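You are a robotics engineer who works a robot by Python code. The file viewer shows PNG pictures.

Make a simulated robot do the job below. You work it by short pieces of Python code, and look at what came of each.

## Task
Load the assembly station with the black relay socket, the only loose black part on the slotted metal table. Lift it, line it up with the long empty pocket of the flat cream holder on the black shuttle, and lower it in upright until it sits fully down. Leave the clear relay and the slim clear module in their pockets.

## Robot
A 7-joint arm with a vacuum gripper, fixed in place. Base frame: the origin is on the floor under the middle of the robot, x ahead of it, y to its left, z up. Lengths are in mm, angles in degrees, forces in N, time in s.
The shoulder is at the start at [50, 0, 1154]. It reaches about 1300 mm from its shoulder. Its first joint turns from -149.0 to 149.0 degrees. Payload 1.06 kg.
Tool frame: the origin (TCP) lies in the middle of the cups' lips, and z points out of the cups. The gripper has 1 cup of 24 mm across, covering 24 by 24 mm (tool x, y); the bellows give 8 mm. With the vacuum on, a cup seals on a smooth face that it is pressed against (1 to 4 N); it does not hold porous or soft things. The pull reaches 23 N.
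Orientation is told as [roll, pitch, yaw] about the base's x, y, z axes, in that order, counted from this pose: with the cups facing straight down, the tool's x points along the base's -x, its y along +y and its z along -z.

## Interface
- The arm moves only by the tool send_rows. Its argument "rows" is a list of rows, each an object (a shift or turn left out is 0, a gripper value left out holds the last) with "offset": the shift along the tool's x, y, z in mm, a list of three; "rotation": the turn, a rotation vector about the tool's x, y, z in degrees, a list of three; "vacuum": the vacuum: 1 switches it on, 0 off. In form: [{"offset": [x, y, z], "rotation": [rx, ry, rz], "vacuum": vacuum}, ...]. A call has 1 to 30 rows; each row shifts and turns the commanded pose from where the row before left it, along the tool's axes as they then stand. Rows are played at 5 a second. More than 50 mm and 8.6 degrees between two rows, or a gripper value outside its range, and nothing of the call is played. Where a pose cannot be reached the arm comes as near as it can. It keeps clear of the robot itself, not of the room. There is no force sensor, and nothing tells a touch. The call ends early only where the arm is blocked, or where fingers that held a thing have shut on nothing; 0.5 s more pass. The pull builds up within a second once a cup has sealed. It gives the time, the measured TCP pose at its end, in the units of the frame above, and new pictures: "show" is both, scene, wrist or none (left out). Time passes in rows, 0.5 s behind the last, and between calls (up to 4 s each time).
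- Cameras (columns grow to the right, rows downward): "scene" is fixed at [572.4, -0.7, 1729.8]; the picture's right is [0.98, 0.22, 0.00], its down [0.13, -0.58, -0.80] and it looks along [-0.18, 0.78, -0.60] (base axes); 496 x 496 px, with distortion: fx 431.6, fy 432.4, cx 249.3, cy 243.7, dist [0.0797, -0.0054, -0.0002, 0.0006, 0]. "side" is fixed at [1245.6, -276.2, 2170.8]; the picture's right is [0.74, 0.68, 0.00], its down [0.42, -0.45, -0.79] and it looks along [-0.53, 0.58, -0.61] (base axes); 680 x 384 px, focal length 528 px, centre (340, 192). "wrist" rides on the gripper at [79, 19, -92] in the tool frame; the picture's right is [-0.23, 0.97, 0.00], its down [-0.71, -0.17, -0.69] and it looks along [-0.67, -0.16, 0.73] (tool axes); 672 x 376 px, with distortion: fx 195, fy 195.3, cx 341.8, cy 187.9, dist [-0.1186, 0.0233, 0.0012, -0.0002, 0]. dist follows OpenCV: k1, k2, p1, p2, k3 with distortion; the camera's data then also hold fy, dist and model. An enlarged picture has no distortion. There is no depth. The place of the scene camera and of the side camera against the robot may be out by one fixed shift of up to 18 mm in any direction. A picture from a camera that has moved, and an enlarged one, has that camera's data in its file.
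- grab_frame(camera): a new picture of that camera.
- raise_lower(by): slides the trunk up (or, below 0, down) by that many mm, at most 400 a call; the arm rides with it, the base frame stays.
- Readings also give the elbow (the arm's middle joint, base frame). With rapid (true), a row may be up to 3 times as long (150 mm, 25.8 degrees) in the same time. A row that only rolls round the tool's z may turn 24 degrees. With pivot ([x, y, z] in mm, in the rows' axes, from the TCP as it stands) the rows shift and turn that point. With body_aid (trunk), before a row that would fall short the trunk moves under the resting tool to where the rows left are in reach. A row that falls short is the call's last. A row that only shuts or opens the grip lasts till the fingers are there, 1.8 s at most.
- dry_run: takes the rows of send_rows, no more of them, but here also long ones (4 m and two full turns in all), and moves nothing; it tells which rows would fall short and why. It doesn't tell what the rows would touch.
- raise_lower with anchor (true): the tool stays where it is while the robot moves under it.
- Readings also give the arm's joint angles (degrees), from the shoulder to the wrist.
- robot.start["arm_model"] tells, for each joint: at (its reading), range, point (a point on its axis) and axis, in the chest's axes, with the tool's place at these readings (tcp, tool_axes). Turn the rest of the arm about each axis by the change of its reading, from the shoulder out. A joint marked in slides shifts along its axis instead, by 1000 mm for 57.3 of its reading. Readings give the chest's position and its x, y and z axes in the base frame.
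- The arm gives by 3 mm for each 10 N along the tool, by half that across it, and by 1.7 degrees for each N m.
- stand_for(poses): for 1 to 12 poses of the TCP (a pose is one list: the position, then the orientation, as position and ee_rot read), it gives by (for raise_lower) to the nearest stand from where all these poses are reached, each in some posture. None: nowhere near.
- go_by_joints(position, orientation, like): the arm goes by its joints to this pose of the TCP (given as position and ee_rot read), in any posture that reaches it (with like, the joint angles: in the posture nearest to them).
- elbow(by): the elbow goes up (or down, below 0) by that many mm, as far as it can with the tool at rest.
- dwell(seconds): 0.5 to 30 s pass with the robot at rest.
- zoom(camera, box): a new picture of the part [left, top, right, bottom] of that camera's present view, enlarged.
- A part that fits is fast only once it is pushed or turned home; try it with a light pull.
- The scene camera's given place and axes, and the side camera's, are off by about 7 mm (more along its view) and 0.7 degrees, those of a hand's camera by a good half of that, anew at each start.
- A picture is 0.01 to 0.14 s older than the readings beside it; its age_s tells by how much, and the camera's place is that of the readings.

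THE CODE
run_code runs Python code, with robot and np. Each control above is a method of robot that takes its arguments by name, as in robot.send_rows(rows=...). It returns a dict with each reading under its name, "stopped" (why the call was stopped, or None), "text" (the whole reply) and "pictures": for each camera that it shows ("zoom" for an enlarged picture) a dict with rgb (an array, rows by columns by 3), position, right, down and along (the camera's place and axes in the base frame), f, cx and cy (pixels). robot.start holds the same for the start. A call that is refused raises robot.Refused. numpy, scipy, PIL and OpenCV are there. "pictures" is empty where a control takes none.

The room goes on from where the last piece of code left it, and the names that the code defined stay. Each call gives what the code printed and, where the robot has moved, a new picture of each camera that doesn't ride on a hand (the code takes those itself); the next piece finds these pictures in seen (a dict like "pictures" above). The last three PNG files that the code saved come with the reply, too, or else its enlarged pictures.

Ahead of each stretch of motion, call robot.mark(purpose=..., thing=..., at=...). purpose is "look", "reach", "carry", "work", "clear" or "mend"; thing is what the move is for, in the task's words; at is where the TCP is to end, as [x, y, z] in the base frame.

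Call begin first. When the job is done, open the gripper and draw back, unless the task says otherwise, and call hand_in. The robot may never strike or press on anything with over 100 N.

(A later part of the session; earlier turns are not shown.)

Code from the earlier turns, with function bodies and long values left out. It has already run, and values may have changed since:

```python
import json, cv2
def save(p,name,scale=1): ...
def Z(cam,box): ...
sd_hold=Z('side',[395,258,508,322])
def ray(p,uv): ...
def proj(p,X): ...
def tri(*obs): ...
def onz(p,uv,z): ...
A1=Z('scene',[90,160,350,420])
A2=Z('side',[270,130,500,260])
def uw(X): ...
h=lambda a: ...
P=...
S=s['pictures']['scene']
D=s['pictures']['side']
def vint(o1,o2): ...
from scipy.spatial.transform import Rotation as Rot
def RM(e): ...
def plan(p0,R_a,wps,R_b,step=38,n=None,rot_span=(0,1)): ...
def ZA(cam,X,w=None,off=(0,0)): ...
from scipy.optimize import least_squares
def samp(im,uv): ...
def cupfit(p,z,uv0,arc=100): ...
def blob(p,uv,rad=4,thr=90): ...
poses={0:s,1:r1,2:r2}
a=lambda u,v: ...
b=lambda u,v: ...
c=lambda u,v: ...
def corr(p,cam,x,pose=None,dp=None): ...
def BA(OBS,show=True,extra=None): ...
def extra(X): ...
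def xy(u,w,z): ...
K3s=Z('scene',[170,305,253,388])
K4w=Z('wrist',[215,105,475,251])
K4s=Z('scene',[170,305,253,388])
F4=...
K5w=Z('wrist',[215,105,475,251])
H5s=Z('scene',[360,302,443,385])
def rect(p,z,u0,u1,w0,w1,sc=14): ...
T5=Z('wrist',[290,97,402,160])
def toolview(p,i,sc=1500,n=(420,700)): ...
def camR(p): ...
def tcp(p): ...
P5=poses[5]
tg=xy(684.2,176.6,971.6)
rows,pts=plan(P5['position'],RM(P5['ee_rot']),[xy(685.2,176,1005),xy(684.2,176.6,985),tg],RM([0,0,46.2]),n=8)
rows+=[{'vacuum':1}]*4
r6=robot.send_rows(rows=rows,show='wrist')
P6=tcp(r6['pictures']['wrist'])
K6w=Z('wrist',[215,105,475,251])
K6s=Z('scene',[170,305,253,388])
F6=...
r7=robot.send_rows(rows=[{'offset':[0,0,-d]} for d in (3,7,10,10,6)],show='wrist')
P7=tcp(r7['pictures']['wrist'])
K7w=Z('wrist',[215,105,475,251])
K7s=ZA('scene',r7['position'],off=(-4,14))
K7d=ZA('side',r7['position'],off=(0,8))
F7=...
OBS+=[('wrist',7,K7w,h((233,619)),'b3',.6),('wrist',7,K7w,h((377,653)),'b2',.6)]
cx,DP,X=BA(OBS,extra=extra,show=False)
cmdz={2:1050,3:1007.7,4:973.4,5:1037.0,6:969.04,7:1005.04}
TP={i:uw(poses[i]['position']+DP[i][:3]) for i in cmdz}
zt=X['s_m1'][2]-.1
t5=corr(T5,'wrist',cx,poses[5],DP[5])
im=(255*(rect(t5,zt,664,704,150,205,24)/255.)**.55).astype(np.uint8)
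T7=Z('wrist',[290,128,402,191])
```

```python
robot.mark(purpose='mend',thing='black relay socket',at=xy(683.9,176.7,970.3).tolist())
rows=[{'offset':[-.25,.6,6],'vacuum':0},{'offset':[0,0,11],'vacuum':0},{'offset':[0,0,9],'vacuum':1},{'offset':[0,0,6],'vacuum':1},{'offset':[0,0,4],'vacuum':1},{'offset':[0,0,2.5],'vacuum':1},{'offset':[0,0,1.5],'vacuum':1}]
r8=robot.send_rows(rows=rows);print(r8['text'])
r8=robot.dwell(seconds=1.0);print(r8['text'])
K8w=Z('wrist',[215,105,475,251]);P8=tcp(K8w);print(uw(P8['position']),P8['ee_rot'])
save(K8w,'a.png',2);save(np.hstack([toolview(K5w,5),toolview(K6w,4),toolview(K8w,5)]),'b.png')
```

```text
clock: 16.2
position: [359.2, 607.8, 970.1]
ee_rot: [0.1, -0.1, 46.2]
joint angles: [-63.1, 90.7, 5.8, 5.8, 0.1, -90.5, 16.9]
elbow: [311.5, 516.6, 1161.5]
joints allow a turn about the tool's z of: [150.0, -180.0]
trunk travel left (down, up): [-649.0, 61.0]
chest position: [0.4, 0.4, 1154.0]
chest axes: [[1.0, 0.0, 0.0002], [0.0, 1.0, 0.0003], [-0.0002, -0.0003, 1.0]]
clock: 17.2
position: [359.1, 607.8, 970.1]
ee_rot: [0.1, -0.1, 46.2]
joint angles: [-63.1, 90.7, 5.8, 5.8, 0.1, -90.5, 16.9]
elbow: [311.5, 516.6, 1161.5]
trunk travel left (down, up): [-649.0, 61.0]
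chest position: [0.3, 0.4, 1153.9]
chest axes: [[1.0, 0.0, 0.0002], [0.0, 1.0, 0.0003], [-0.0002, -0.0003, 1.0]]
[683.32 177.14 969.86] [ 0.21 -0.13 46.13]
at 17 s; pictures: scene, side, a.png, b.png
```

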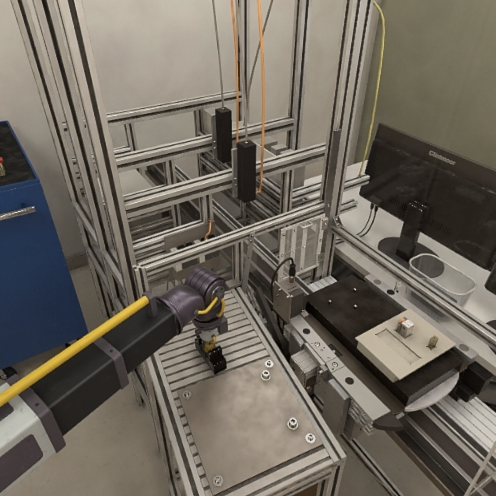

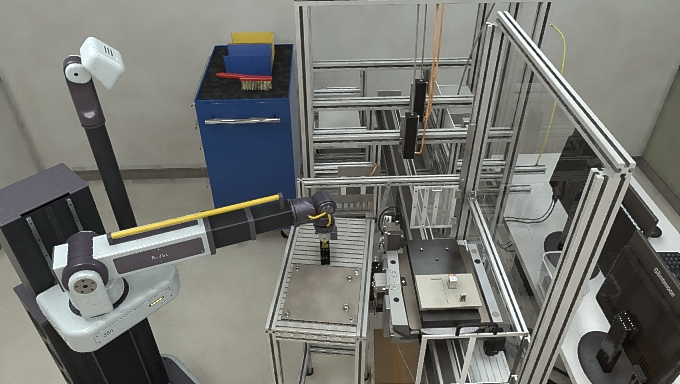

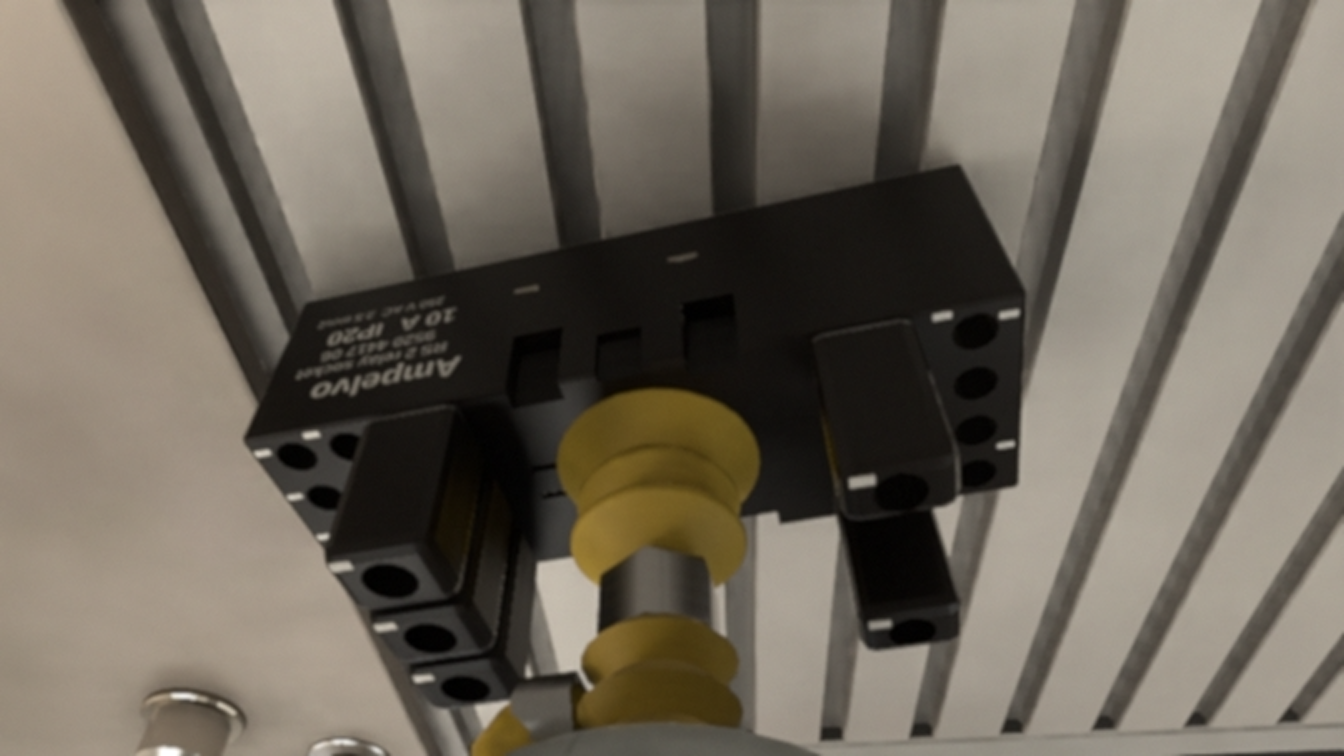

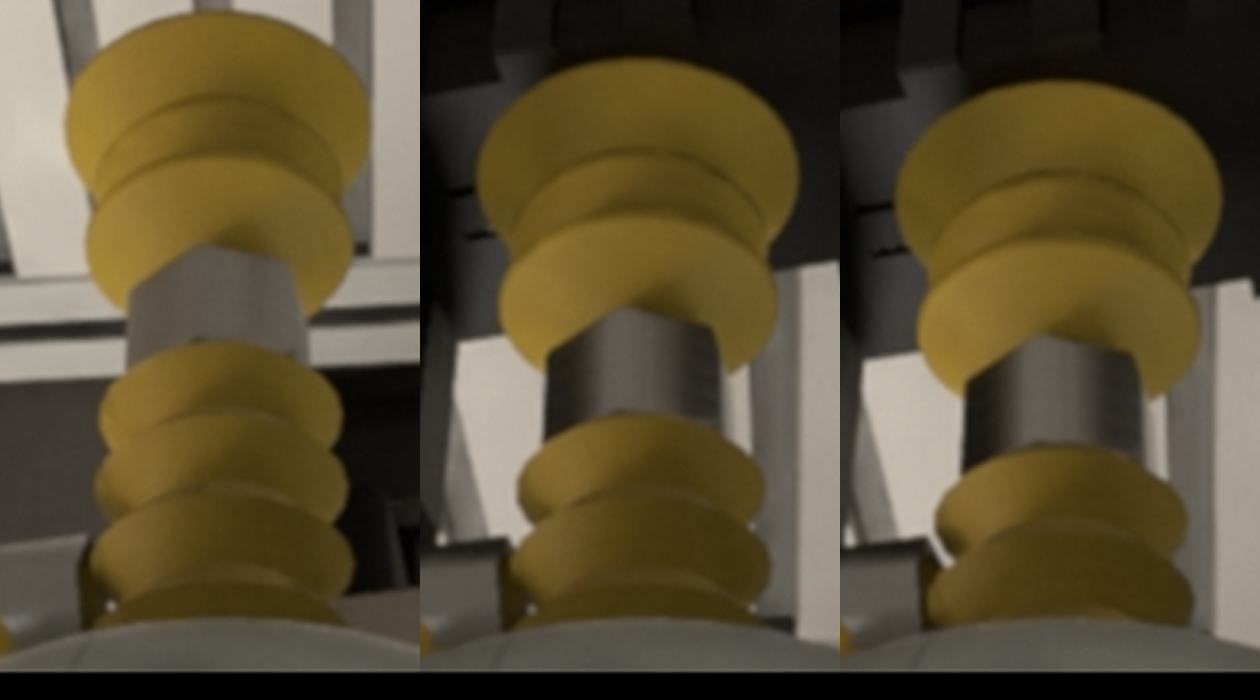

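```python
robot.mark(purpose='carry',thing='black relay socket',at=xy(1008,-60,1050).tolist())
r9=robot.send_rows(rows=[{'offset':[0,0,-d],'vacuum':1} for d in (3,6,7,8,6)],show='wrist');print(r9['text'])
P9=tcp(r9['pictures']['wrist']);print(uw(P9['position']),P9['ee_rot'])
K9w=Z('wrist',[215,105,475,251]);K9s=Z('scene',[170,305,253,388]);K9d=Z('side',[268,215,381,279])
save(K9w,'a.png',2);save(K9s,'b.png',2)
```

```text
clock: 18.6
position: [358.2, 607.2, 997.2]
ee_rot: [0.1, -0.1, 46.2]
joint angles: [-63.1, 93.1, 5.8, 5.8, 0.1, -92.8, 16.9]
elbow: [314.0, 515.6, 1184.6]
joints allow a turn about the tool's z of: [150.0, -180.0]
trunk travel left (down, up): [-649.0, 61.0]
chest position: [0.6, 0.9, 1153.9]
chest axes: [[1.0, 0.0, 0.0], [0.0, 1.0, -0.0001], [0.0, 0.0001, 1.0]]
[684.05 176.21 998.09] [ 0.18 -0.22 46.2 ]
at 19 s; pictures: scene, side, a.png, b.png
```

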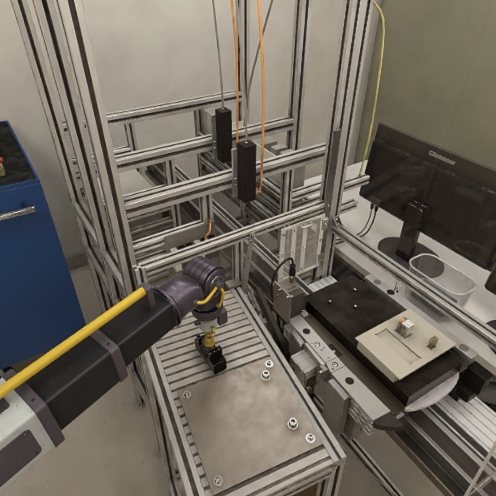

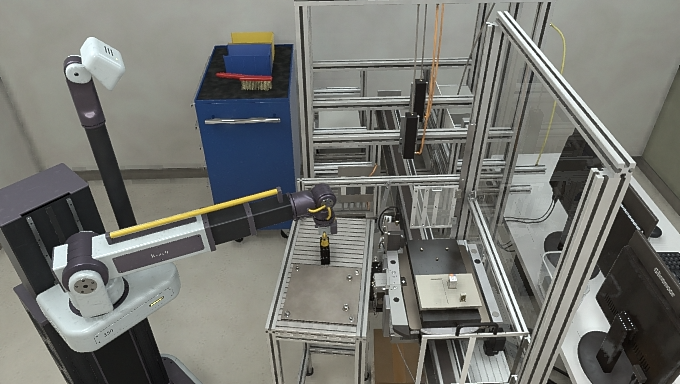

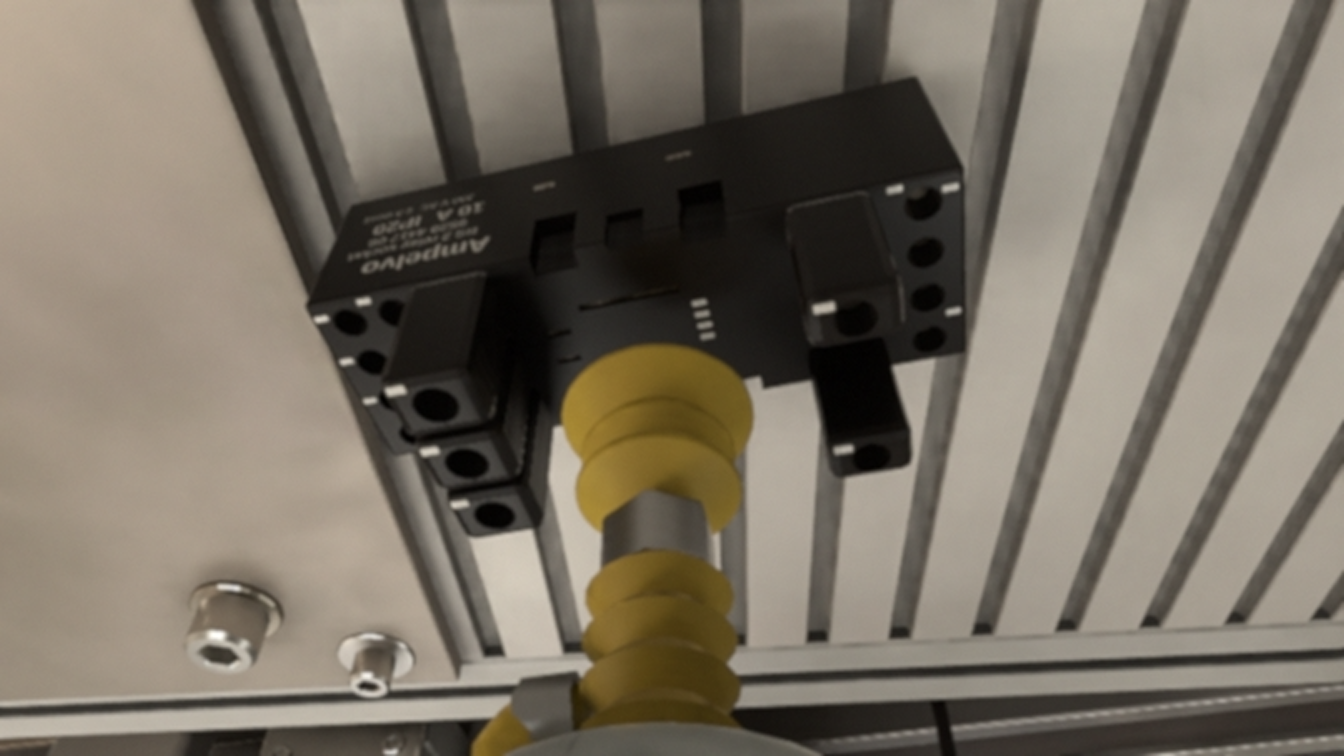

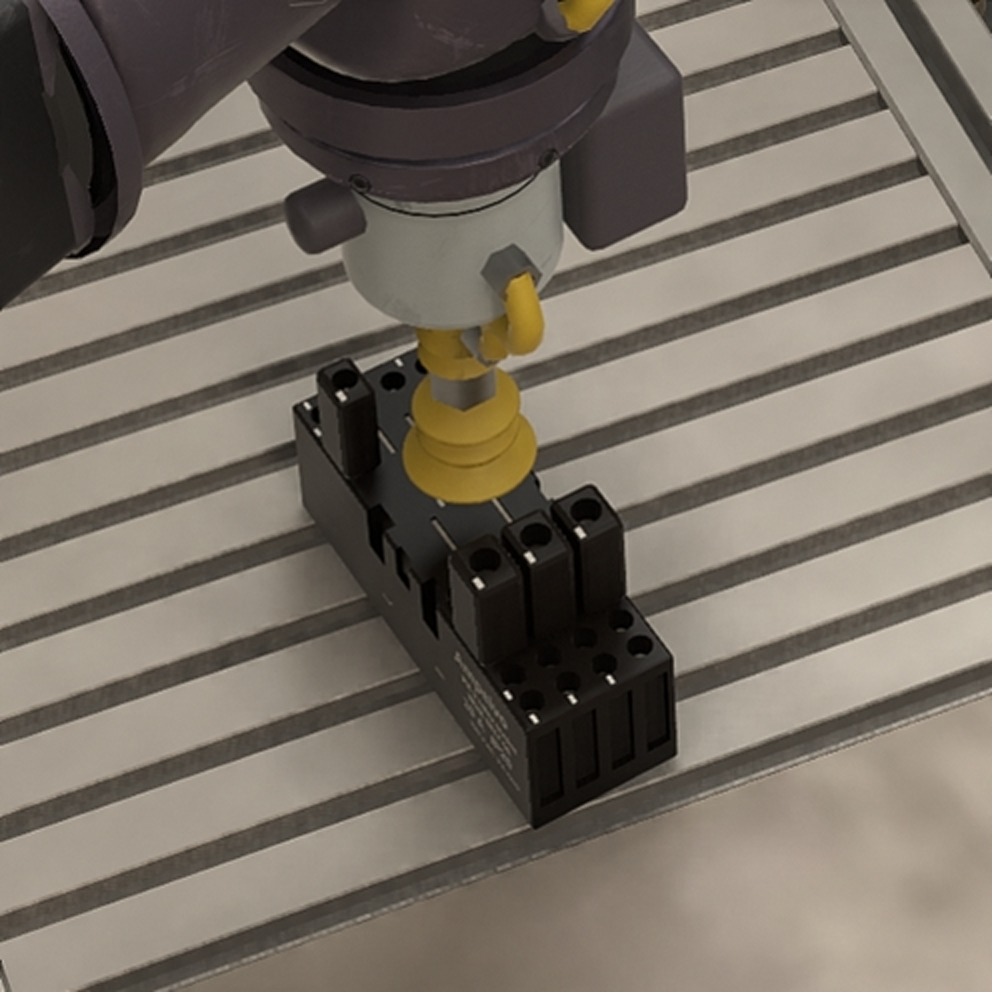

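```python
poses[8]=P8;poses[9]=P9
F8={'hFL':(902,492),'hFR':(912,630),'hNL':(390,580),'hNM':(430,638),'hNR':(466,688),'wFL':(862,482),'wFR':(880,625),'wNL':(341,567),'wNM':(385,627),'wNR':(424,678),'wb0':(942,316),'wb1':(1009,314),'wb2':(1005,445),'wn0':(311,435),'wn1':(263,453),'bFL':(959,166),'bNL':(309,303),'tFL':(1025,291),'tNL':(246,440),'tFR':(1017,484)}
F9={'hFL':(856,317),'hFR':(871,457),'hNL':(435,405),'hNM':(466,463),'hNR':(494,514),'wFL':(824,308),'wFR':(844,450),'wNL':(396,390),'wNM':(430,452),'wNR':(460,504),'wb0':(895,189),'wb1':(951,187),'wb2':(953,311),'wn0':(363,301),'wn1':(321,319),'bFL':(915,77),'bNL':(353,206),'tFL':(963,166),'tNL':(306,304),'tFR':(966,351),'m1':(699,302),'m4':(708,336)}
def pnp(p,pose,F,X,d=None):
    q=corr(p,'wrist',cx,pose,d);M=np.array([X['s_'+k] for k in F]);c0=xy(684,175,978.7);uv=np.array([h(v) for v in F.values()])
    f=lambda x:(proj(q,(M-c0)@Rot.from_rotvec(np.radians(x[3:])).as_matrix().T+c0+x[:3])-uv).ravel()
    r=least_squares(f,np.r_[np.array(pose['position'])-c0,0,0,0]);R=Rot.from_rotvec(np.radians(r.x[3:])).as_matrix()
    return uw(R.T@(pose['position']-c0-r.x[:3])+c0),r.x,r.fun.std()
ATT=[]
for p,i,F_ in((K4w,4,F4),(K6w,6,F6),(K7w,7,F7),(K8w,8,F8),(K9w,9,F9)):
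    t=pnp(p,poses[i],F_,X);print(i,t)
    if i in(4,6,8):ATT.append((t[0][0]-(683.65+(183.5-t[0][1])*.021),t[0][1]))
print(ATT)
def bad(u,w,marks):
    u=abs(u)
    b=((abs(u-6)<.55)&(w>166.6)&(w<181.4))|((abs(u-2.5)<.55)&(w>161)&(w<164.6))|((abs(u-3)<.55)&(w>198.5)&(w<206))
    b|=(u>12.5)&(((w>162.3)&(w<169))|((w>183.3)&(w<190)));b|=(u>13.9)&(w>173)&(w<179);b|=u>14.6
    if marks: b|=(w>182.4)&(w<184.6)&((abs(u-1)<.5)|(abs(u-3)<.5))
    return b
HY=[]
for N,pn in((4,1),(6,2),(8,4),(10,.5),(12,3),(16,2),(24,.7),(32,.3)):
  for rs,pr in(((1,),3),((.95,),1),((.9,),2),((.85,),1.5),((.8,),2),((.75,),.7),((.7,),1),((.5,),.2),((1,.5),1),((.9,.45),.4),((.9,.5),.4),((1,.6),.3),((.8,.4),.2),((1.1,),.3),((1.2,),.2),((1,.66,.33),.2)):
    for ph,pp in((0,1),(.5,.15)):
      for mk,pm in((0,1),(1,.1)):
        an=(np.arange(N)+ph)*2*np.pi/N
        HY.append((np.concatenate([12*r*np.exp(1j*an) for r in rs]),mk,pn*pr*pp*pm,(N,rs,ph,mk)))
rng=np.random.default_rng(0)
def ps(H,u,w,yaw,sd):
    z=(u+1j*w+sd*NZ)[:,None]+H[0][None]*np.exp(1j*np.radians(yaw))
    return 1-bad(z.real,z.imag,H[1]).any(1).mean()
NZ=rng.normal(size=40)+1j*rng.normal(size=40)
post=np.array([H[2]*np.prod([1-ps(H,u,w,0,.2) for u,w in ATT]) for H in HY]);print('evidence',post.sum()/sum(H[2] for H in HY));post/=post.sum()
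top=np.argsort(-post)[:60]
for j in top[:14]:print(HY[j][3],round(post[j],3))
ws=[172,173,174,175,176,177,179,181,183,184,185,186,187];yaws=range(0,46,5)
print('    ',list(yaws))
for w in ws: print(w,np.array([sum(post[j]*ps(HY[j],0,w,y,.45) for j in top) for y in yaws]))
```

```text
4 (array([683.25, 178.36, 976.33]), array([ 0.3 ,  0.13,  0.91, -0.04, -0.07, -0.02]), np.float64(0.18971540974308618))
6 (array([683.6 , 175.91, 972.89]), array([-0.32, -1.02, -0.42,  0.08,  0.03,  0.07]), np.float64(0.21367790402899808))
7 (array([ 683.69,  176.39, 1007.62]), array([ 0.38, -0.18, -0.79, -0.02, -0.1 ,  0.01]), np.float64(0.21357608707996656))
8 (array([684.21, 176.73, 970.53]), array([-0.92, -0.35, -0.68,  0.11,  0.02,  0.05]), np.float64(0.3289903904822193))
9 (array([684.33, 176.6 , 997.72]), array([ 0.1 , -0.43,  0.37,  0.13, -0.04,  0.08]), np.float64(0.2579712507523722))
[(np.float64(-0.5108524870595375), np.float64(178.36065046643589)), (np.float64(-0.2065488241892126), np.float64(175.91301884152708)), (np.float64(0.4155911562431811), np.float64(176.72693802639697))]
evidence 0.26627573390151515
(12, (0.9,), 0, 0) 0.047
(12, (1, 0.5), 0, 0) 0.046
(8, (0.8,), 0, 0) 0.046
(8, (0.75,), 0, 0) 0.042
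(8, (0.7,), 0, 0) 0.036
(6, (0.9,), 0, 0) 0.031
(16, (1, 0.5), 0, 0) 0.031
(8, (1, 0.5), 0, 0) 0.028
(16, (0.8,), 0, 0) 0.023
(8, (0.9, 0.45), 0, 0) 0.021
(16, (0.75,), 0, 0) 0.021
(12, (0.9, 0.5), 0, 0) 0.018
(16, (0.7,), 0, 0) 0.018
(12, (0.9, 0.45), 0, 0) 0.016
     [0, 5, 10, 15, 20, 25, 30, 35, 40, 45]
172 [0.15 0.09 0.22 0.09 0.19 0.2  0.16 0.2  0.15 0.13]
173 [0.17 0.13 0.23 0.12 0.23 0.25 0.23 0.23 0.13 0.1 ]
174 [0.17 0.14 0.25 0.2  0.26 0.29 0.29 0.28 0.14 0.1 ]
175 [0.18 0.13 0.23 0.29 0.29 0.29 0.33 0.27 0.15 0.17]
176 [0.12 0.09 0.24 0.34 0.31 0.27 0.3  0.23 0.19 0.21]
177 [0.09 0.08 0.24 0.33 0.3  0.26 0.28 0.22 0.18 0.22]
179 [0.1  0.07 0.25 0.32 0.3  0.25 0.27 0.24 0.18 0.21]
181 [0.13 0.09 0.26 0.33 0.32 0.26 0.27 0.24 0.21 0.24]
183 [0.2  0.2  0.37 0.43 0.38 0.31 0.31 0.32 0.32 0.37]
184 [0.24 0.24 0.43 0.48 0.5  0.43 0.34 0.36 0.38 0.44]
185 [0.25 0.26 0.44 0.49 0.55 0.46 0.36 0.39 0.4  0.45]
186 [0.25 0.27 0.46 0.5  0.55 0.47 0.36 0.41 0.42 0.46]
187 [0.28 0.27 0.46 0.45 0.55 0.48 0.36 0.4  0.42 0.45]
at 19 s; pictures: none, as the robot has not moved
```

```python
def rel(steps,vac=1):
    # steps: (dx,dy,dz,yaw) in the tool frame at the start of the call
    R=np.eye(3);rows=[]
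    for i,(dx,dy,dz,yw) in enumerate(steps):
        rows.append({'offset':(R.T@[dx,dy,dz]).tolist(),'rotation':[0,0,-yw],'vacuum':vac if np.isscalar(vac) else vac[i]})
        R=R@Rot.from_euler('z',-yw,degrees=True).as_matrix()
    return rows
robot.mark(purpose='mend',thing='black relay socket',at=xy(683.2,185.5,971).tolist())
rows=rel([(.2,3.5,2,7),(.3,4,5,8),(0,1.3,6,5),(0,0,5,0),(0,0,5,0),(0,0,4,0),(0,0,2.5,0)],[0,0,0,1,1,1,1])
r10=robot.send_rows(rows=rows);r10=robot.dwell(seconds=.8);print(r10['text'])
K10w=Z('wrist',[215,105,475,251]);P10=tcp(K10w);print(uw(P10['position']),P10['ee_rot'])
K10s=Z('scene',[170,305,253,388])
save(K10w,'a.png',2)
robot.mark(purpose='carry',thing='black relay socket',at=xy(1008,-52,1050).tolist())
r11=robot.send_rows(rows=rel([(0,0,-d,0) for d in (3,6,8,6)]));print(r11['text'])
K11w=Z('wrist',[215,105,475,251]);P11=tcp(K11w);K11s=Z('scene',[170,305,253,388]);K11d=Z('side',[268,215,381,279])
save(K11w,'b.png',2);save(K11s,'c.png',2)
```

```text
clock: 21.2
position: [350.9, 613.6, 972.0]
ee_rot: [0.1, -0.3, 66.6]
joint angles: [-63.8, 90.9, 5.8, 5.8, 0.1, -90.7, -2.8]
elbow: [308.7, 524.0, 1162.8]
trunk travel left (down, up): [-649.0, 61.0]
chest position: [-0.5, -0.0, 1153.5]
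chest axes: [[1.0, 0.0, 0.0004], [0.0, 1.0, 0.0007], [-0.0004, -0.0007, 1.0]]
[682.68 185.17 970.91] [ 0.13 -0.14 66.59]
clock: 22.4
position: [353.3, 613.3, 991.0]
ee_rot: [0.2, -0.1, 66.5]
joint angles: [-63.7, 92.4, 5.8, 5.8, 0.1, -92.3, -2.8]
elbow: [310.8, 524.5, 1178.2]
joints allow a turn about the tool's z of: [170.0, -170.0]
trunk travel left (down, up): [-649.0, 61.0]
chest position: [0.6, 0.3, 1154.9]
chest axes: [[1.0, 0.0, 0.0], [0.0, 1.0, -0.0001], [0.0, 0.0001, 1.0]]
at 22 s; pictures: scene, side, a.png, b.png, c.png
```

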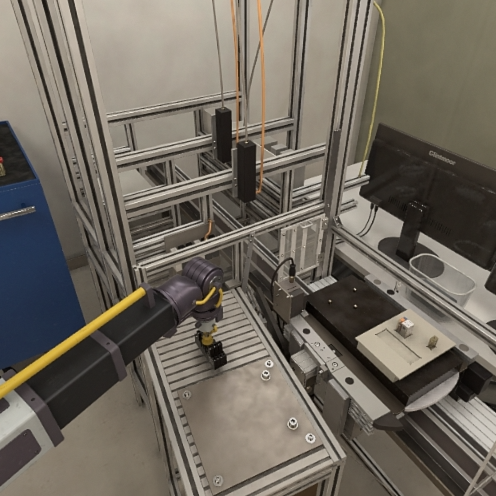

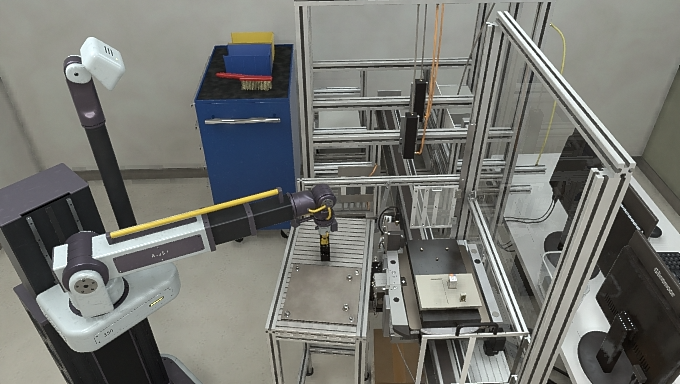

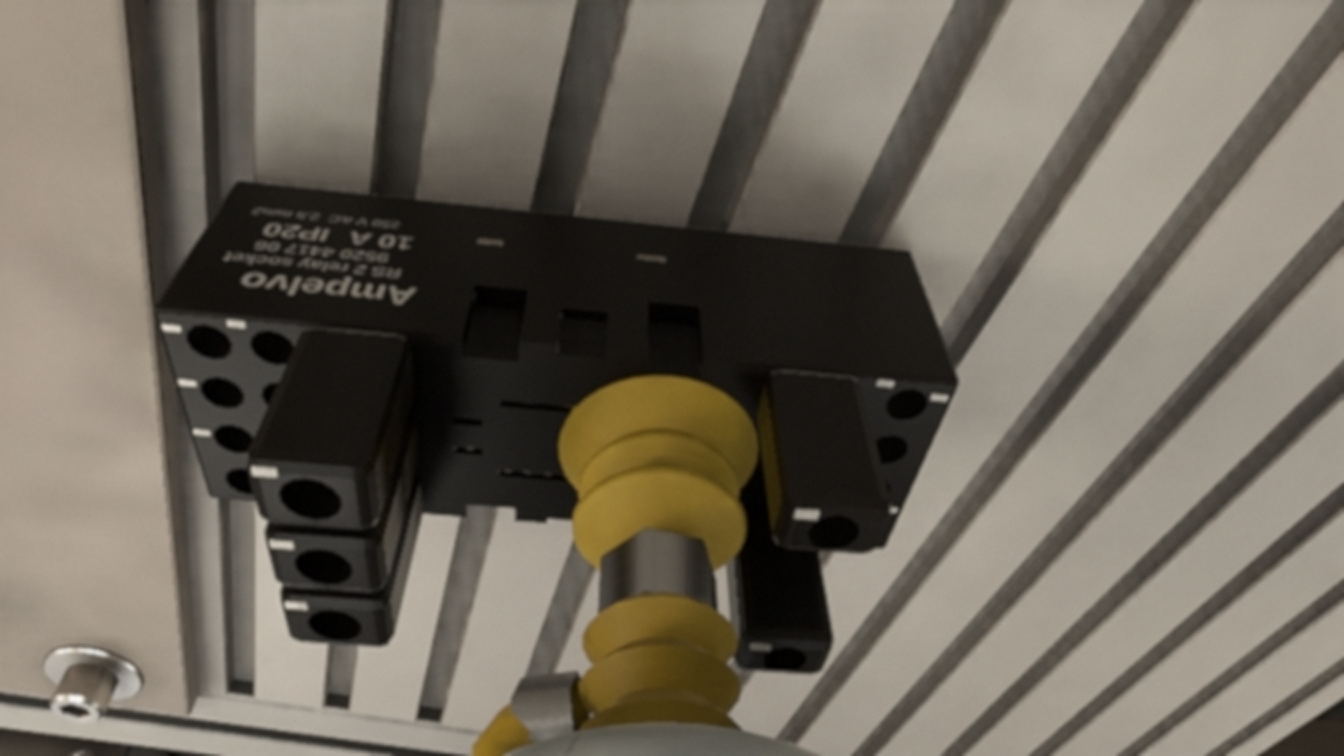

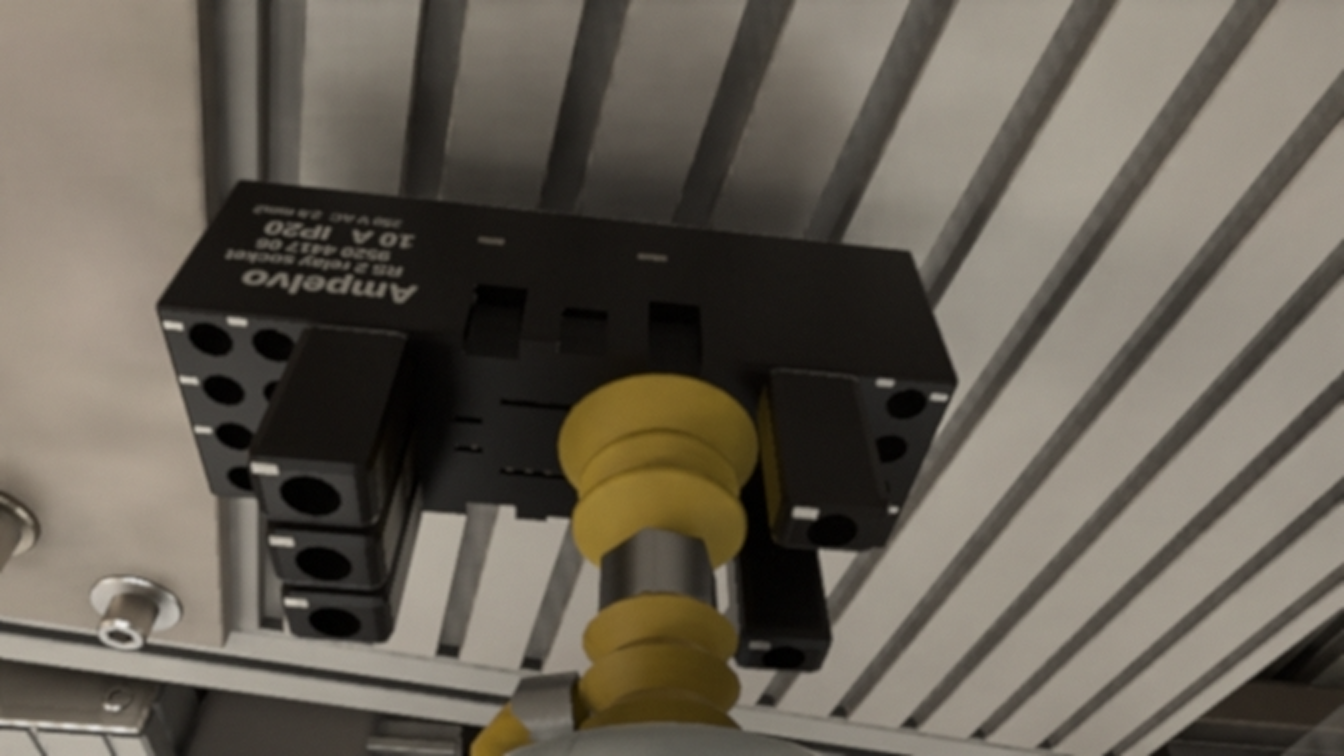

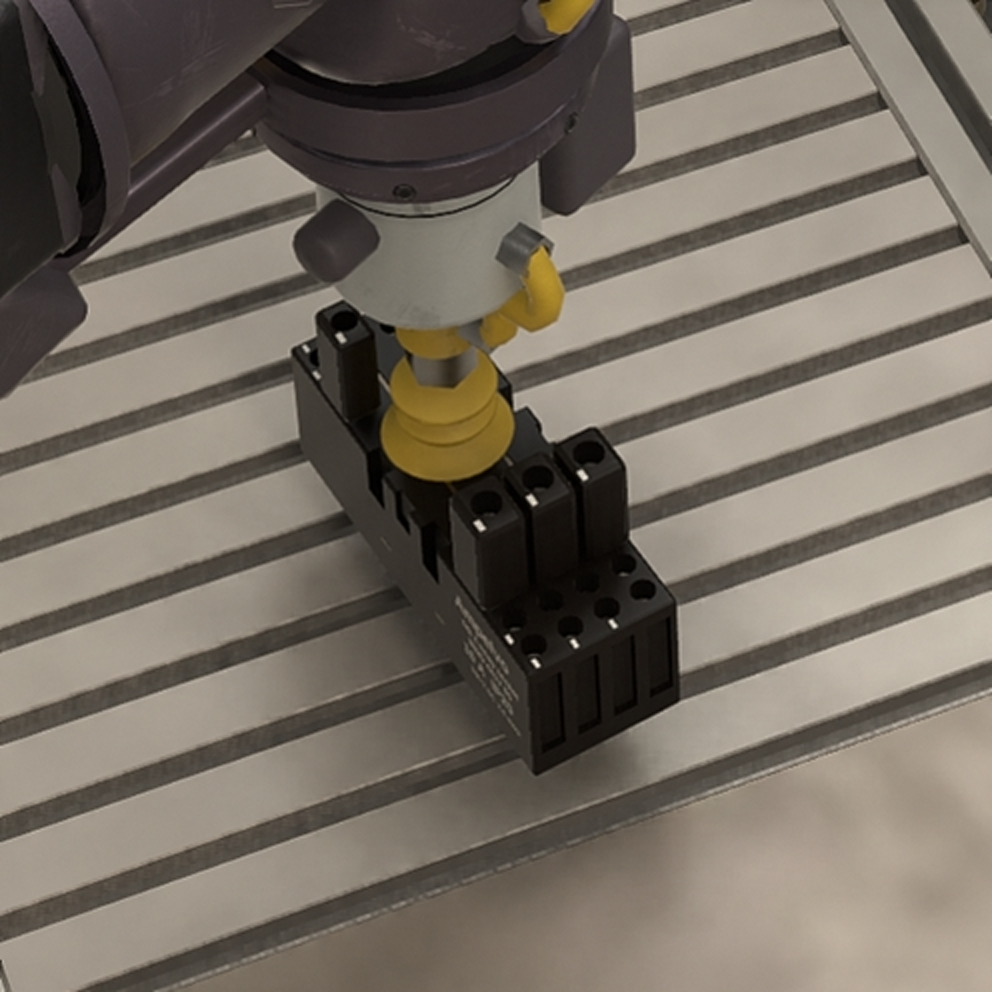

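```python
F11={'hFL':(832,530),'hFR':(783,657),'hNL':(310,495),'hNM':(323,564),'hNR':(335,622),'wFL':(806,513),'wFR':(761,646),'wNL':(265,469),'wNM':(282,542),'wNR':(296,603),'wb0':(885,383),'wb1':(939,397),'wn0':(237,322),'wn1':(173,325),'bFL':(909,252),'bNL':(239,180),'tFL':(958,381),'tNL':(157,306)}
c0=xy(684,175,978.7)
# socket frame from its corners
zb=X['s_bFL'][2]
cs_=np.array([X['s_t'+k] for k in('FL','FR','NR','NL')]);print([uw(c) for c in cs_],[uw(X['s_b'+k]) for k in('FL','NR','NL')])
t=pnp(K11w,P11,F11,X);print(t)
Rs=Rot.from_rotvec(np.radians(t[1][3:])).as_matrix()
Cb=cs_.mean(0);Cb[2]=zb
ax=(cs_[0]+cs_[1]-cs_[2]-cs_[3]);ax[2]=0;ax/=np.linalg.norm(ax)
Cn=Rs@(Cb-c0)+c0+t[1][:3];axn=Rs@ax
print('bottom centre',uw(Cn),'rel tcp',uw(Cn-P11['position']),'yaw',np.degrees(np.arctan2(axn[1],axn[0]))-90,'up',uw(Rs[:,2])*57.3,P11)
H11s=Z('scene',[360,302,443,385]);print('holder shift',np.abs(H11s['rgb'].astype(float)-H5s['rgb']).mean())
pk=np.array([X['pk'+k] for k in('FL','FR','NR','NL')]);print(uw(pk.mean(0)))
for k in('sensor plug','plate screw','pin','short post top'):
    print(k,uw(tri((corr(A1,'scene',cx),h(P[k][0])),(corr(A2,'side',cx),h(P[k][1])))[0]))
print('relay top',uw(tri((corr(H5s,'scene',cx),h((576,311))),(corr(sd_hold,'side',cx),h((665,277))))[0]))
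print('rail dot',uw(tri((corr(S,'scene',cx),h((698,762))),(corr(D,'side',cx),h((793,599))))[0]),uw(tri((corr(S,'scene',cx),h((613,662))),(corr(D,'side',cx),h((786,524))))[0]))
tg=xy(1007,-51,1078)
rows,pts=plan(P11['position'],RM(P11['ee_rot']),[xy(705,155,1045),xy(790,60,1100),xy(900,-15,1118),xy(980,-45,1105),tg],RM(P11['ee_rot']+[0,0,-1.3]),step=32)
for r in rows:r['vacuum']=1
print(np.array([uw(p) for p in pts]));print(robot.dry_run(rows=rows)['text'])
```

```text
[array([667.72, 219.91, 977.91]), array([698.01, 220.5 , 978.19]), array([700.09, 129.33, 978.39]), array([669.66, 128.79, 978.03])] [array([667.8 , 219.71, 949.86]), array([700.42, 129.69, 949.87]), array([669.79, 128.68, 949.88])]
(array([683.55, 186.4 , 972.97]), array([ 0.64, -2.1 , 17.71,  0.19,  0.24,  0.08]), np.float64(0.3176473192314462))
bottom centre [682.81 172.85 967.56] rel tcp [  0.33 -11.65 -23.18] yaw 46.34080848277367 up [ 0.04 -0.31 57.3 ] {'position': array([352.13, 613.05, 990.74]), 'ee_rot': array([ 0.23, -0.05, 66.55])}
holder shift 0.8166013592611863
[1008.36  -62.63 1027.01]
sensor plug [ 916.08  190.03 1065.89]
plate screw [ 876.05  147.78 1063.13]
pin [ 989.98  127.65 1007.61]
short post top [ 607.36  365.56 1117.63]
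relay top [1037.41  -55.5  1058.43]
rail dot [888.99 -52.58 982.12] [896.79  98.   985.13]
[[ 684.05  182.42  995.33]
 [ 688.79  176.09 1008.97]
 [ 697.43  164.74 1030.55]
 [ 710.16  148.47 1052.68]
 [ 726.11  128.85 1069.69]
 [ 744.73  107.07 1082.44]
 [ 765.39   84.48 1091.96]
 [ 787.44   62.41 1099.27]
 [ 810.37   42.01 1105.26]
 [ 834.34   23.49 1110.2 ]
 [ 859.71    6.69 1114.11]
 [ 886.89   -8.54 1117.01]
 [ 916.16  -22.3  1118.81]
 [ 946.11  -34.17 1117.39]
 [ 973.78  -43.27 1108.76]
 [ 993.19  -48.19 1093.62]
 [1003.6   -50.33 1082.02]
 [1007.    -51.   1078.  ]]
every row is in reach
at 22 s; pictures: scene, side, 079_zoom.png
```

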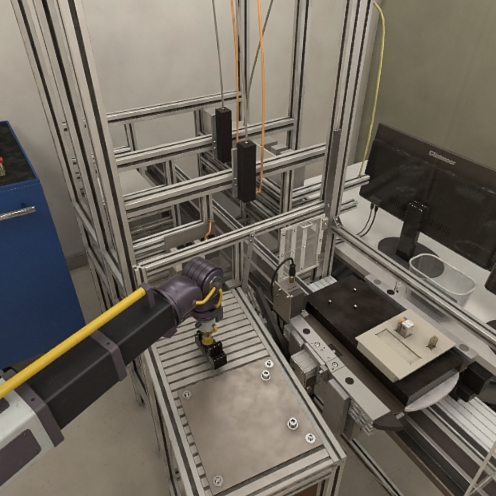

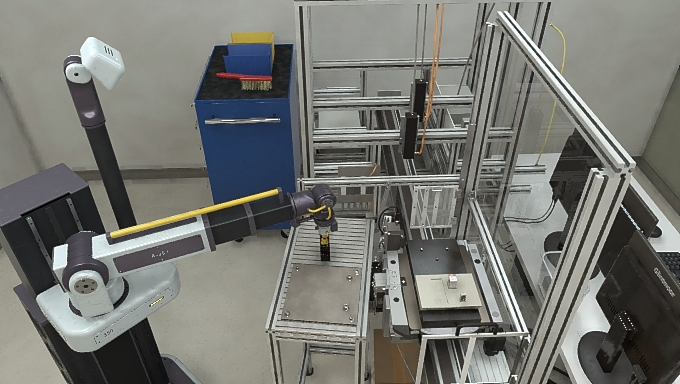

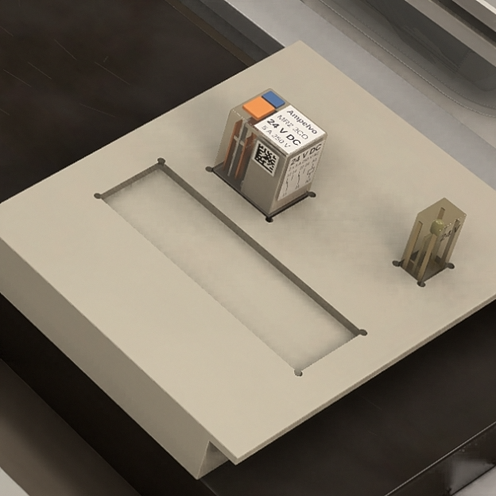

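```python
tg=xy(1008,-51,1110)
rows,pts=plan(P11['position'],RM(P11['ee_rot']),[xy(705,155,1045),xy(790,60,1098),xy(900,-12,1116),tg],RM(P11['ee_rot']+[0,0,-1.3]),step=32)
for r in rows:r['vacuum']=1
dr=robot.dry_run(rows=rows)['text'];assert 'every row' in dr,dr
robot.mark(purpose='carry',thing='black relay socket',at=xy(1008,-51,1046).tolist())
r12=robot.send_rows(rows=rows,show='wrist');print(r12['text'])
P12=tcp(r12['pictures']['wrist']);print(uw(P12['position']),P12['ee_rot'])
K12w=Z('wrist',[215,105,475,251]);Q12w=Z('wrist',[240,75,430,181]);K12s=Z('scene',[355,285,448,378]);K12d=Z('side',[385,252,498,316])
save(Q12w,'a.png',2);save(K12s,'b.png',2);save(K12d,'c.png',2)
```

```text
clock: 26.3
position: [747.8, 676.9, 1108.8]
ee_rot: [-0.2, 0.0, 65.0]
joint angles: [-44.1, 98.7, 14.4, 14.4, -0.2, -98.6, -20.9]
elbow: [675.8, 605.7, 1285.2]
joints allow a turn about the tool's z of: [190.0, -150.0]
trunk travel left (down, up): [-649.0, 61.0]
chest position: [0.6, 0.4, 1154.9]
chest axes: [[1.0, 0.0, 0.0], [0.0, 1.0, -0.0002], [0.0, 0.0002, 1.0]]
[1007.52  -49.69 1109.63] [-0.23 -0.   65.05]
at 26 s; pictures: scene, side, a.png, b.png, c.png
```

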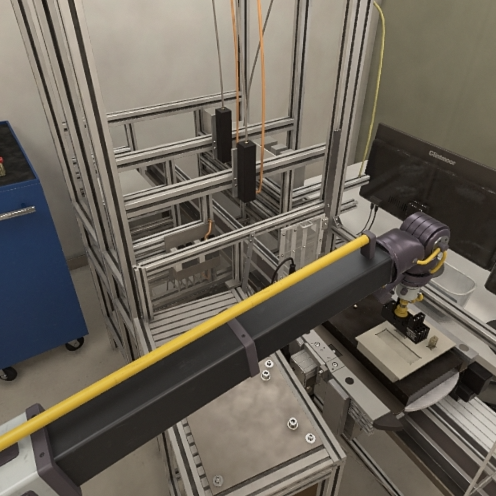

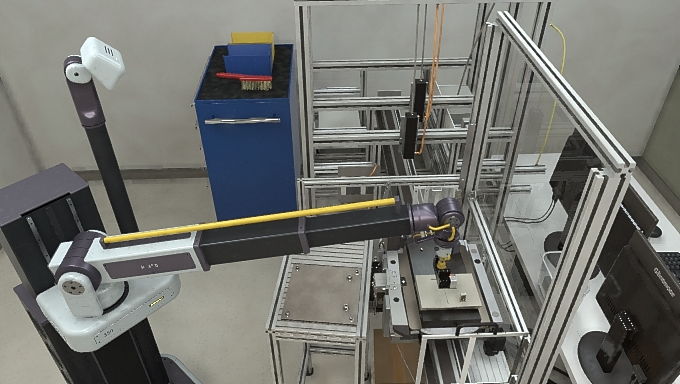

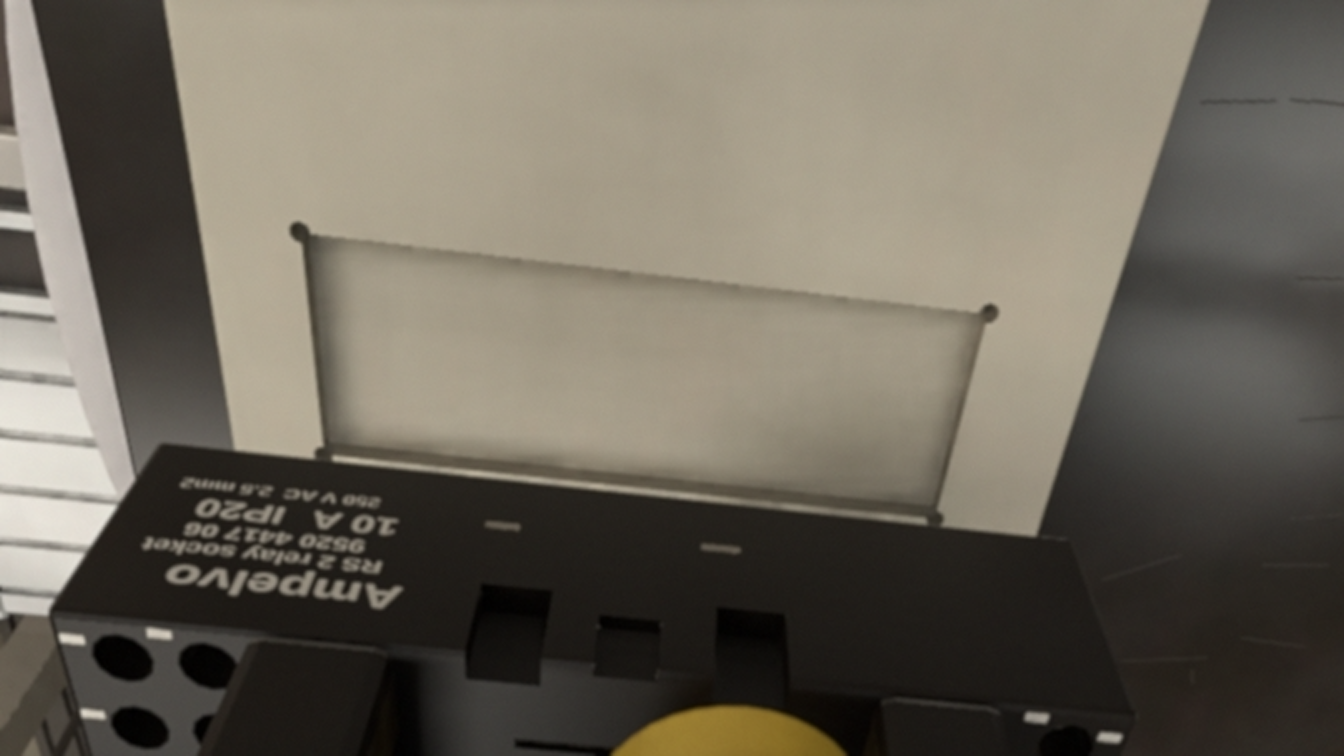

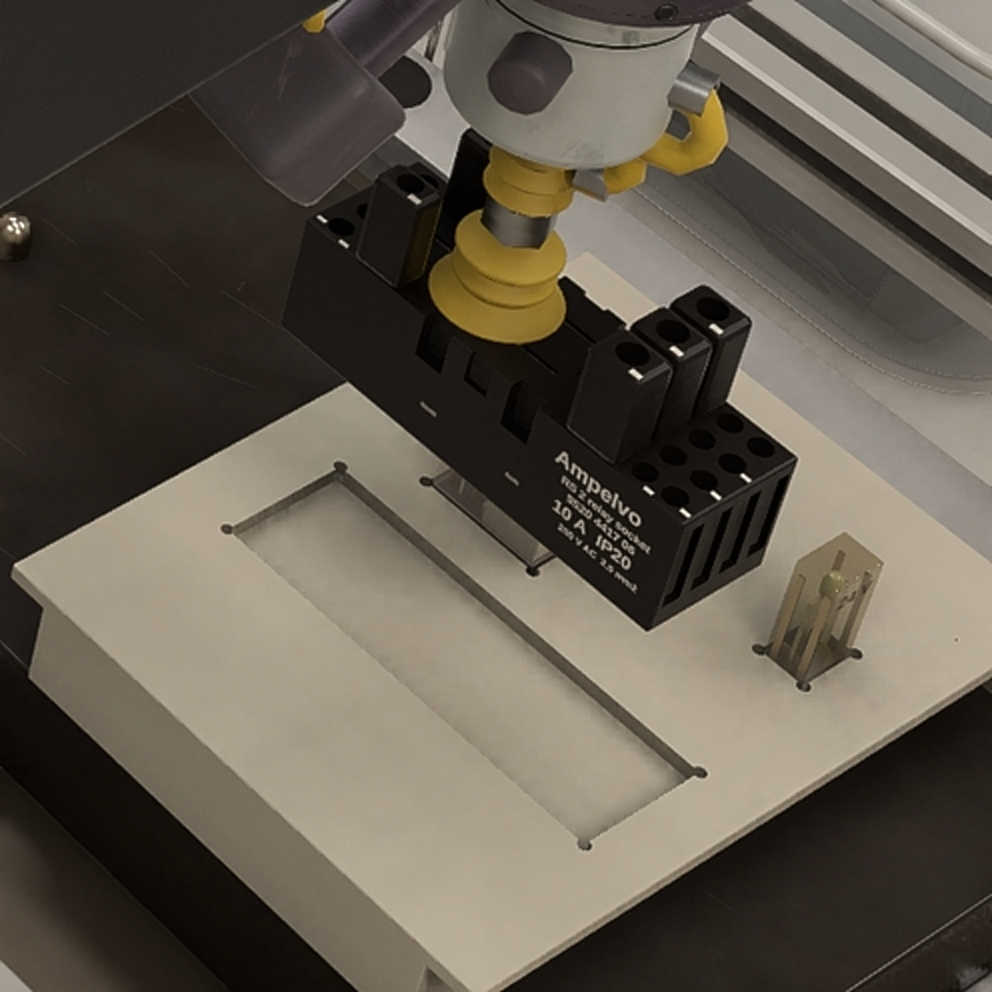

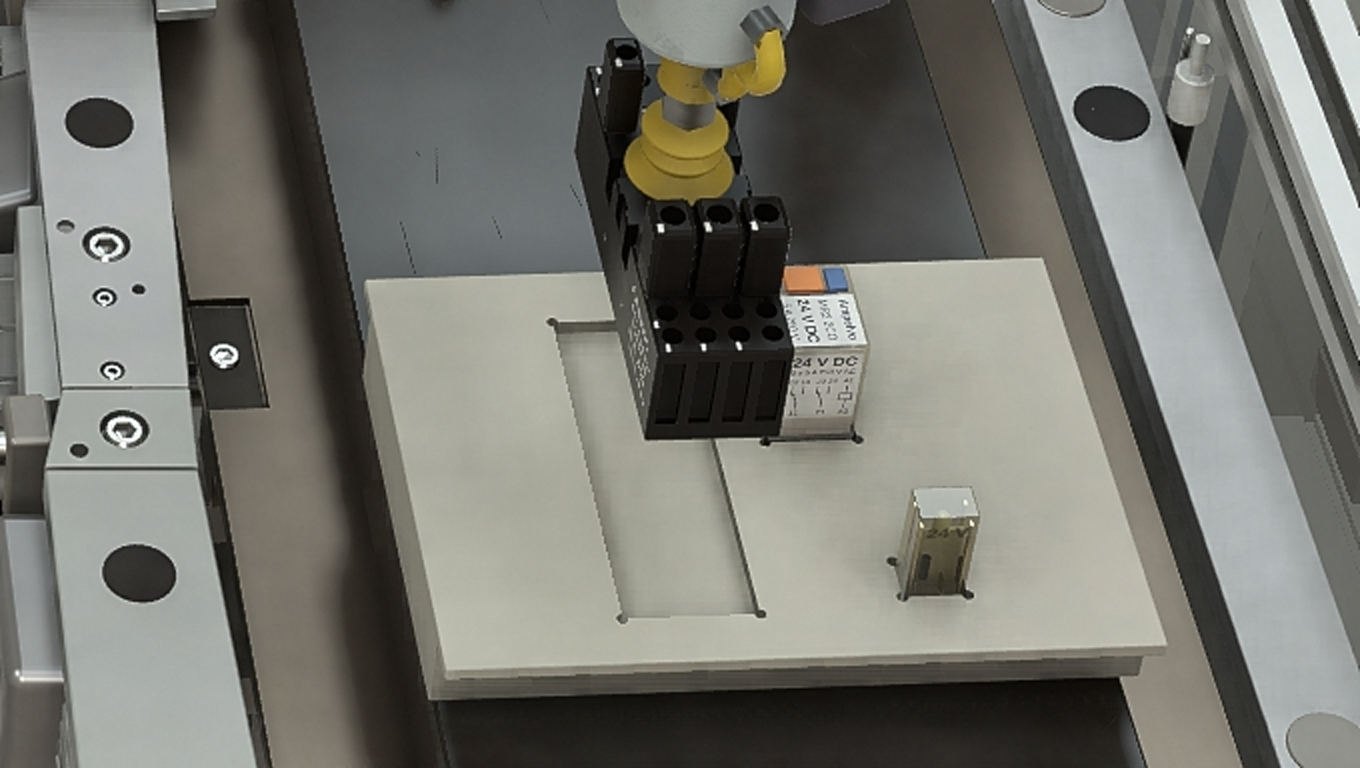

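```python
def track(pa,pb,F,r=9,sr=8):
    ga=pa['rgb'].astype(np.float32).mean(2);gb=pb['rgb'].astype(np.float32).mean(2);out={}
    for k,(u,v) in F.items():
        if k[0] not in 'wh':continue
        x,y=int(u/2),int(v/2);T=ga[y-r:y+r+1,x-r:x+r+1];I=gb[y-r-sr:y+r+sr+1,x-r-sr:x+r+sr+1]
        m=cv2.matchTemplate(I,T,cv2.TM_CCOEFF_NORMED);j,i=np.unravel_index(m.argmax(),m.shape)
        if m.max()<.85 or min(i,j)==0 or max(i,j)==2*sr: continue
        sub=lambda a,b,c:(a-c)/(2*(a-2*b+c))
        out[k]=(u+2*(i-sr+sub(*m[j,i-1:i+2])),v+2*(j-sr+sub(*m[j-1:j+2,i])))
    return out
F12=track(K11w,K12w,F11);print({k:np.round(np.array(F12[k])-F11[k],1).tolist() for k in F12})
def conv(pa,pb,uv): o,d=ray(pa,h(uv));return tuple(proj(pb,pb['position']+100*d)[0]*2)
F12['bNL']=conv(Q12w,K12w,(160,443));F12['bFL']=conv(Q12w,K12w,(1071,540));print(F12['bNL'],F12['bFL'])
poses[12]=P12
for i in (8,9): poses.pop(i,None)
OBS=[o for o in OBS if not o[4].startswith(('pk','c12'))]
for k,(A,B,C) in {'pkFL':((196,392),(432,250),(989,313)),'pkFR':((323,321.5),(564,246),(935,519)),'pkNR':((726,665),(641,541.5),(323,454)),'pkNL':((597,745),(502,546),(299,231))}.items():
    OBS+=[('scene',0,H5s,h(A),k,.5),('side',0,sd_hold,h(B),k,.5),('wrist',12,Q12w,h(C),k,.5)]
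FS={'hFL':(413,184),'wFL':(415,200),'hNL':(633,353),'hNM':(672,331),'hNR':(711,309),'wNL':(636,374),'wNM':(676,351),'wNR':(716,328),'wb0':(343,244),'wb1':(321,219),'wn0':(649,490),'wn1':(684,513),'bNL':(648,631),'bFL':(281,324)}
FD={'hFL':(626,51),'wFL':(618,61),'hNL':(673,215),'hNM':(719,214),'hNR':(765,212),'wNL':(661,228),'wNM':(708,226),'wNR':(754,224),'wn0':(657,325),'wn1':(669,347),'bNL':(644,439),'bFL':(575,150)}
for k in FS:
    if k in F12:
        sg=1 if k[0]=='b' else .5
        OBS+=[('scene',12,K12s,h(FS[k]),'c12'+k,sg),('wrist',12,K12w,h(F12[k]),'c12'+k,sg)]
        if k in FD: OBS.append(('side',12,K12d,h(FD[k]),'c12'+k,sg))
def kabsch(A,B):
    a,b=A.mean(0),B.mean(0);U,_,V=np.linalg.svd((B-b).T@(A-a));R=U@np.diag([1,1,np.linalg.det(U@V)])@V;return R,b-R@a
HELD=['c12']
def extra2(X):
    r=extra(X)
    for pre in HELD:
        ks=[k[3:] for k in X if k.startswith(pre)];A=np.array([X['s_'+k] for k in ks]);B=np.array([X[pre+k] for k in ks])
        R,t=kabsch(A,B);r+=list(((A@R.T+t-B)/.05).ravel())
    return r
cx,DP,X=BA(OBS,extra=extra2,show=False)
def report(pre):
    ks=[k[3:] for k in X if k.startswith(pre)];R,t=kabsch(np.array([X['s_'+k] for k in ks]),np.array([X[pre+k] for k in ks]))
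    cs=np.array([X['s_t'+k] for k in('FL','FR','NR','NL')]);cs[:,2]=X['s_bFL'][2];cs=cs@R.T+t
    pk=np.array([X['pk'+k] for k in('FL','FR','NR','NL')])
    yaw=lambda c:np.degrees(np.arctan2(*(c[0]+c[1]-c[2]-c[3])[[1,0]]))-90
    print('socket',np.array([uw(c) for c in cs]),yaw(cs),'up',uw(R[:,2])*57.3);print('pocket',np.array([uw(c) for c in pk]),yaw(pk))
    print('to go',uw(pk.mean(0)-cs.mean(0)),yaw(pk)-yaw(cs));return cs,pk
cs,pk=report('c12')
zp=pk[0,2];im=rect(corr(Q12w,'wrist',cx,P12,DP[12]),zp,984,1032,-118,-6,12);im2=rect(corr(H5s,'scene',cx),zp,984,1032,-118,-6,12)
for I in(im,im2): cv2.polylines(I,[np.array([[(uw(c)[1]+118)*12,(uw(c)[0]-984)*12] for c in cs]).astype(np.int32)],True,(255,0,0),1)
save(np.vstack([im,im2]),'a.png')
```

```text
{'hFR': [0.6, -14.5], 'wb0': [-3.1, -12.1], 'wn0': [6.4, -11.9]}
(np.float64(244.28210428563068), np.float64(171.32925041387278)) (np.float64(906.5816072723863), np.float64(241.93068779222875))
rms 0.466699921629753 
 [[ 8.73 -3.59  5.54]
 [ 0.62 -0.09  0.22]
 [-5.93  4.08 -1.46]
 [-0.05  0.24  0.21]
 [ 0.37 -0.47  2.4 ]
 [ 0.01  0.22 -0.24]
 [ 6.29  1.09  9.18]] 
 [[ 0.    0.    0.    0.    0.    0.  ]
 [ 0.16  0.27  0.25  0.    0.    0.  ]
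 [-0.07 -0.73  0.65 -0.   -0.09  0.05]
 [ 0.42  0.05 -1.05 -0.01 -0.01 -0.02]
 [-0.3  -0.21 -1.01  0.03  0.01 -0.  ]
 [ 0.06 -0.55 -0.15 -0.03  0.02 -0.01]
 [ 0.31  0.94  0.31 -0.02 -0.01  0.  ]
 [-0.24  0.17  0.61  0.02  0.06 -0.02]
 [-0.35  0.06  0.35 -0.01  0.01  0.  ]]
big wrist 2 s_m4 [ 2.09 -0.49]
big wrist 2 b3 [2.   1.27]
socket [[ 992.06  -15.53 1084.85]
 [1022.37  -15.62 1084.75]
 [1022.41 -106.85 1084.83]
 [ 991.96 -106.72 1084.94]] 44.9804930507338 up [ 0.2   0.05 57.3 ]
pocket [[ 992.85  -15.21 1025.09]
 [1025.27  -15.18 1025.08]
 [1025.46 -108.18 1025.06]
 [ 993.06 -108.23 1025.1 ]] 45.12019478658701
to go [  1.96  -0.52 -59.76] 0.13970173585320822
at 26 s; pictures: a.png
```

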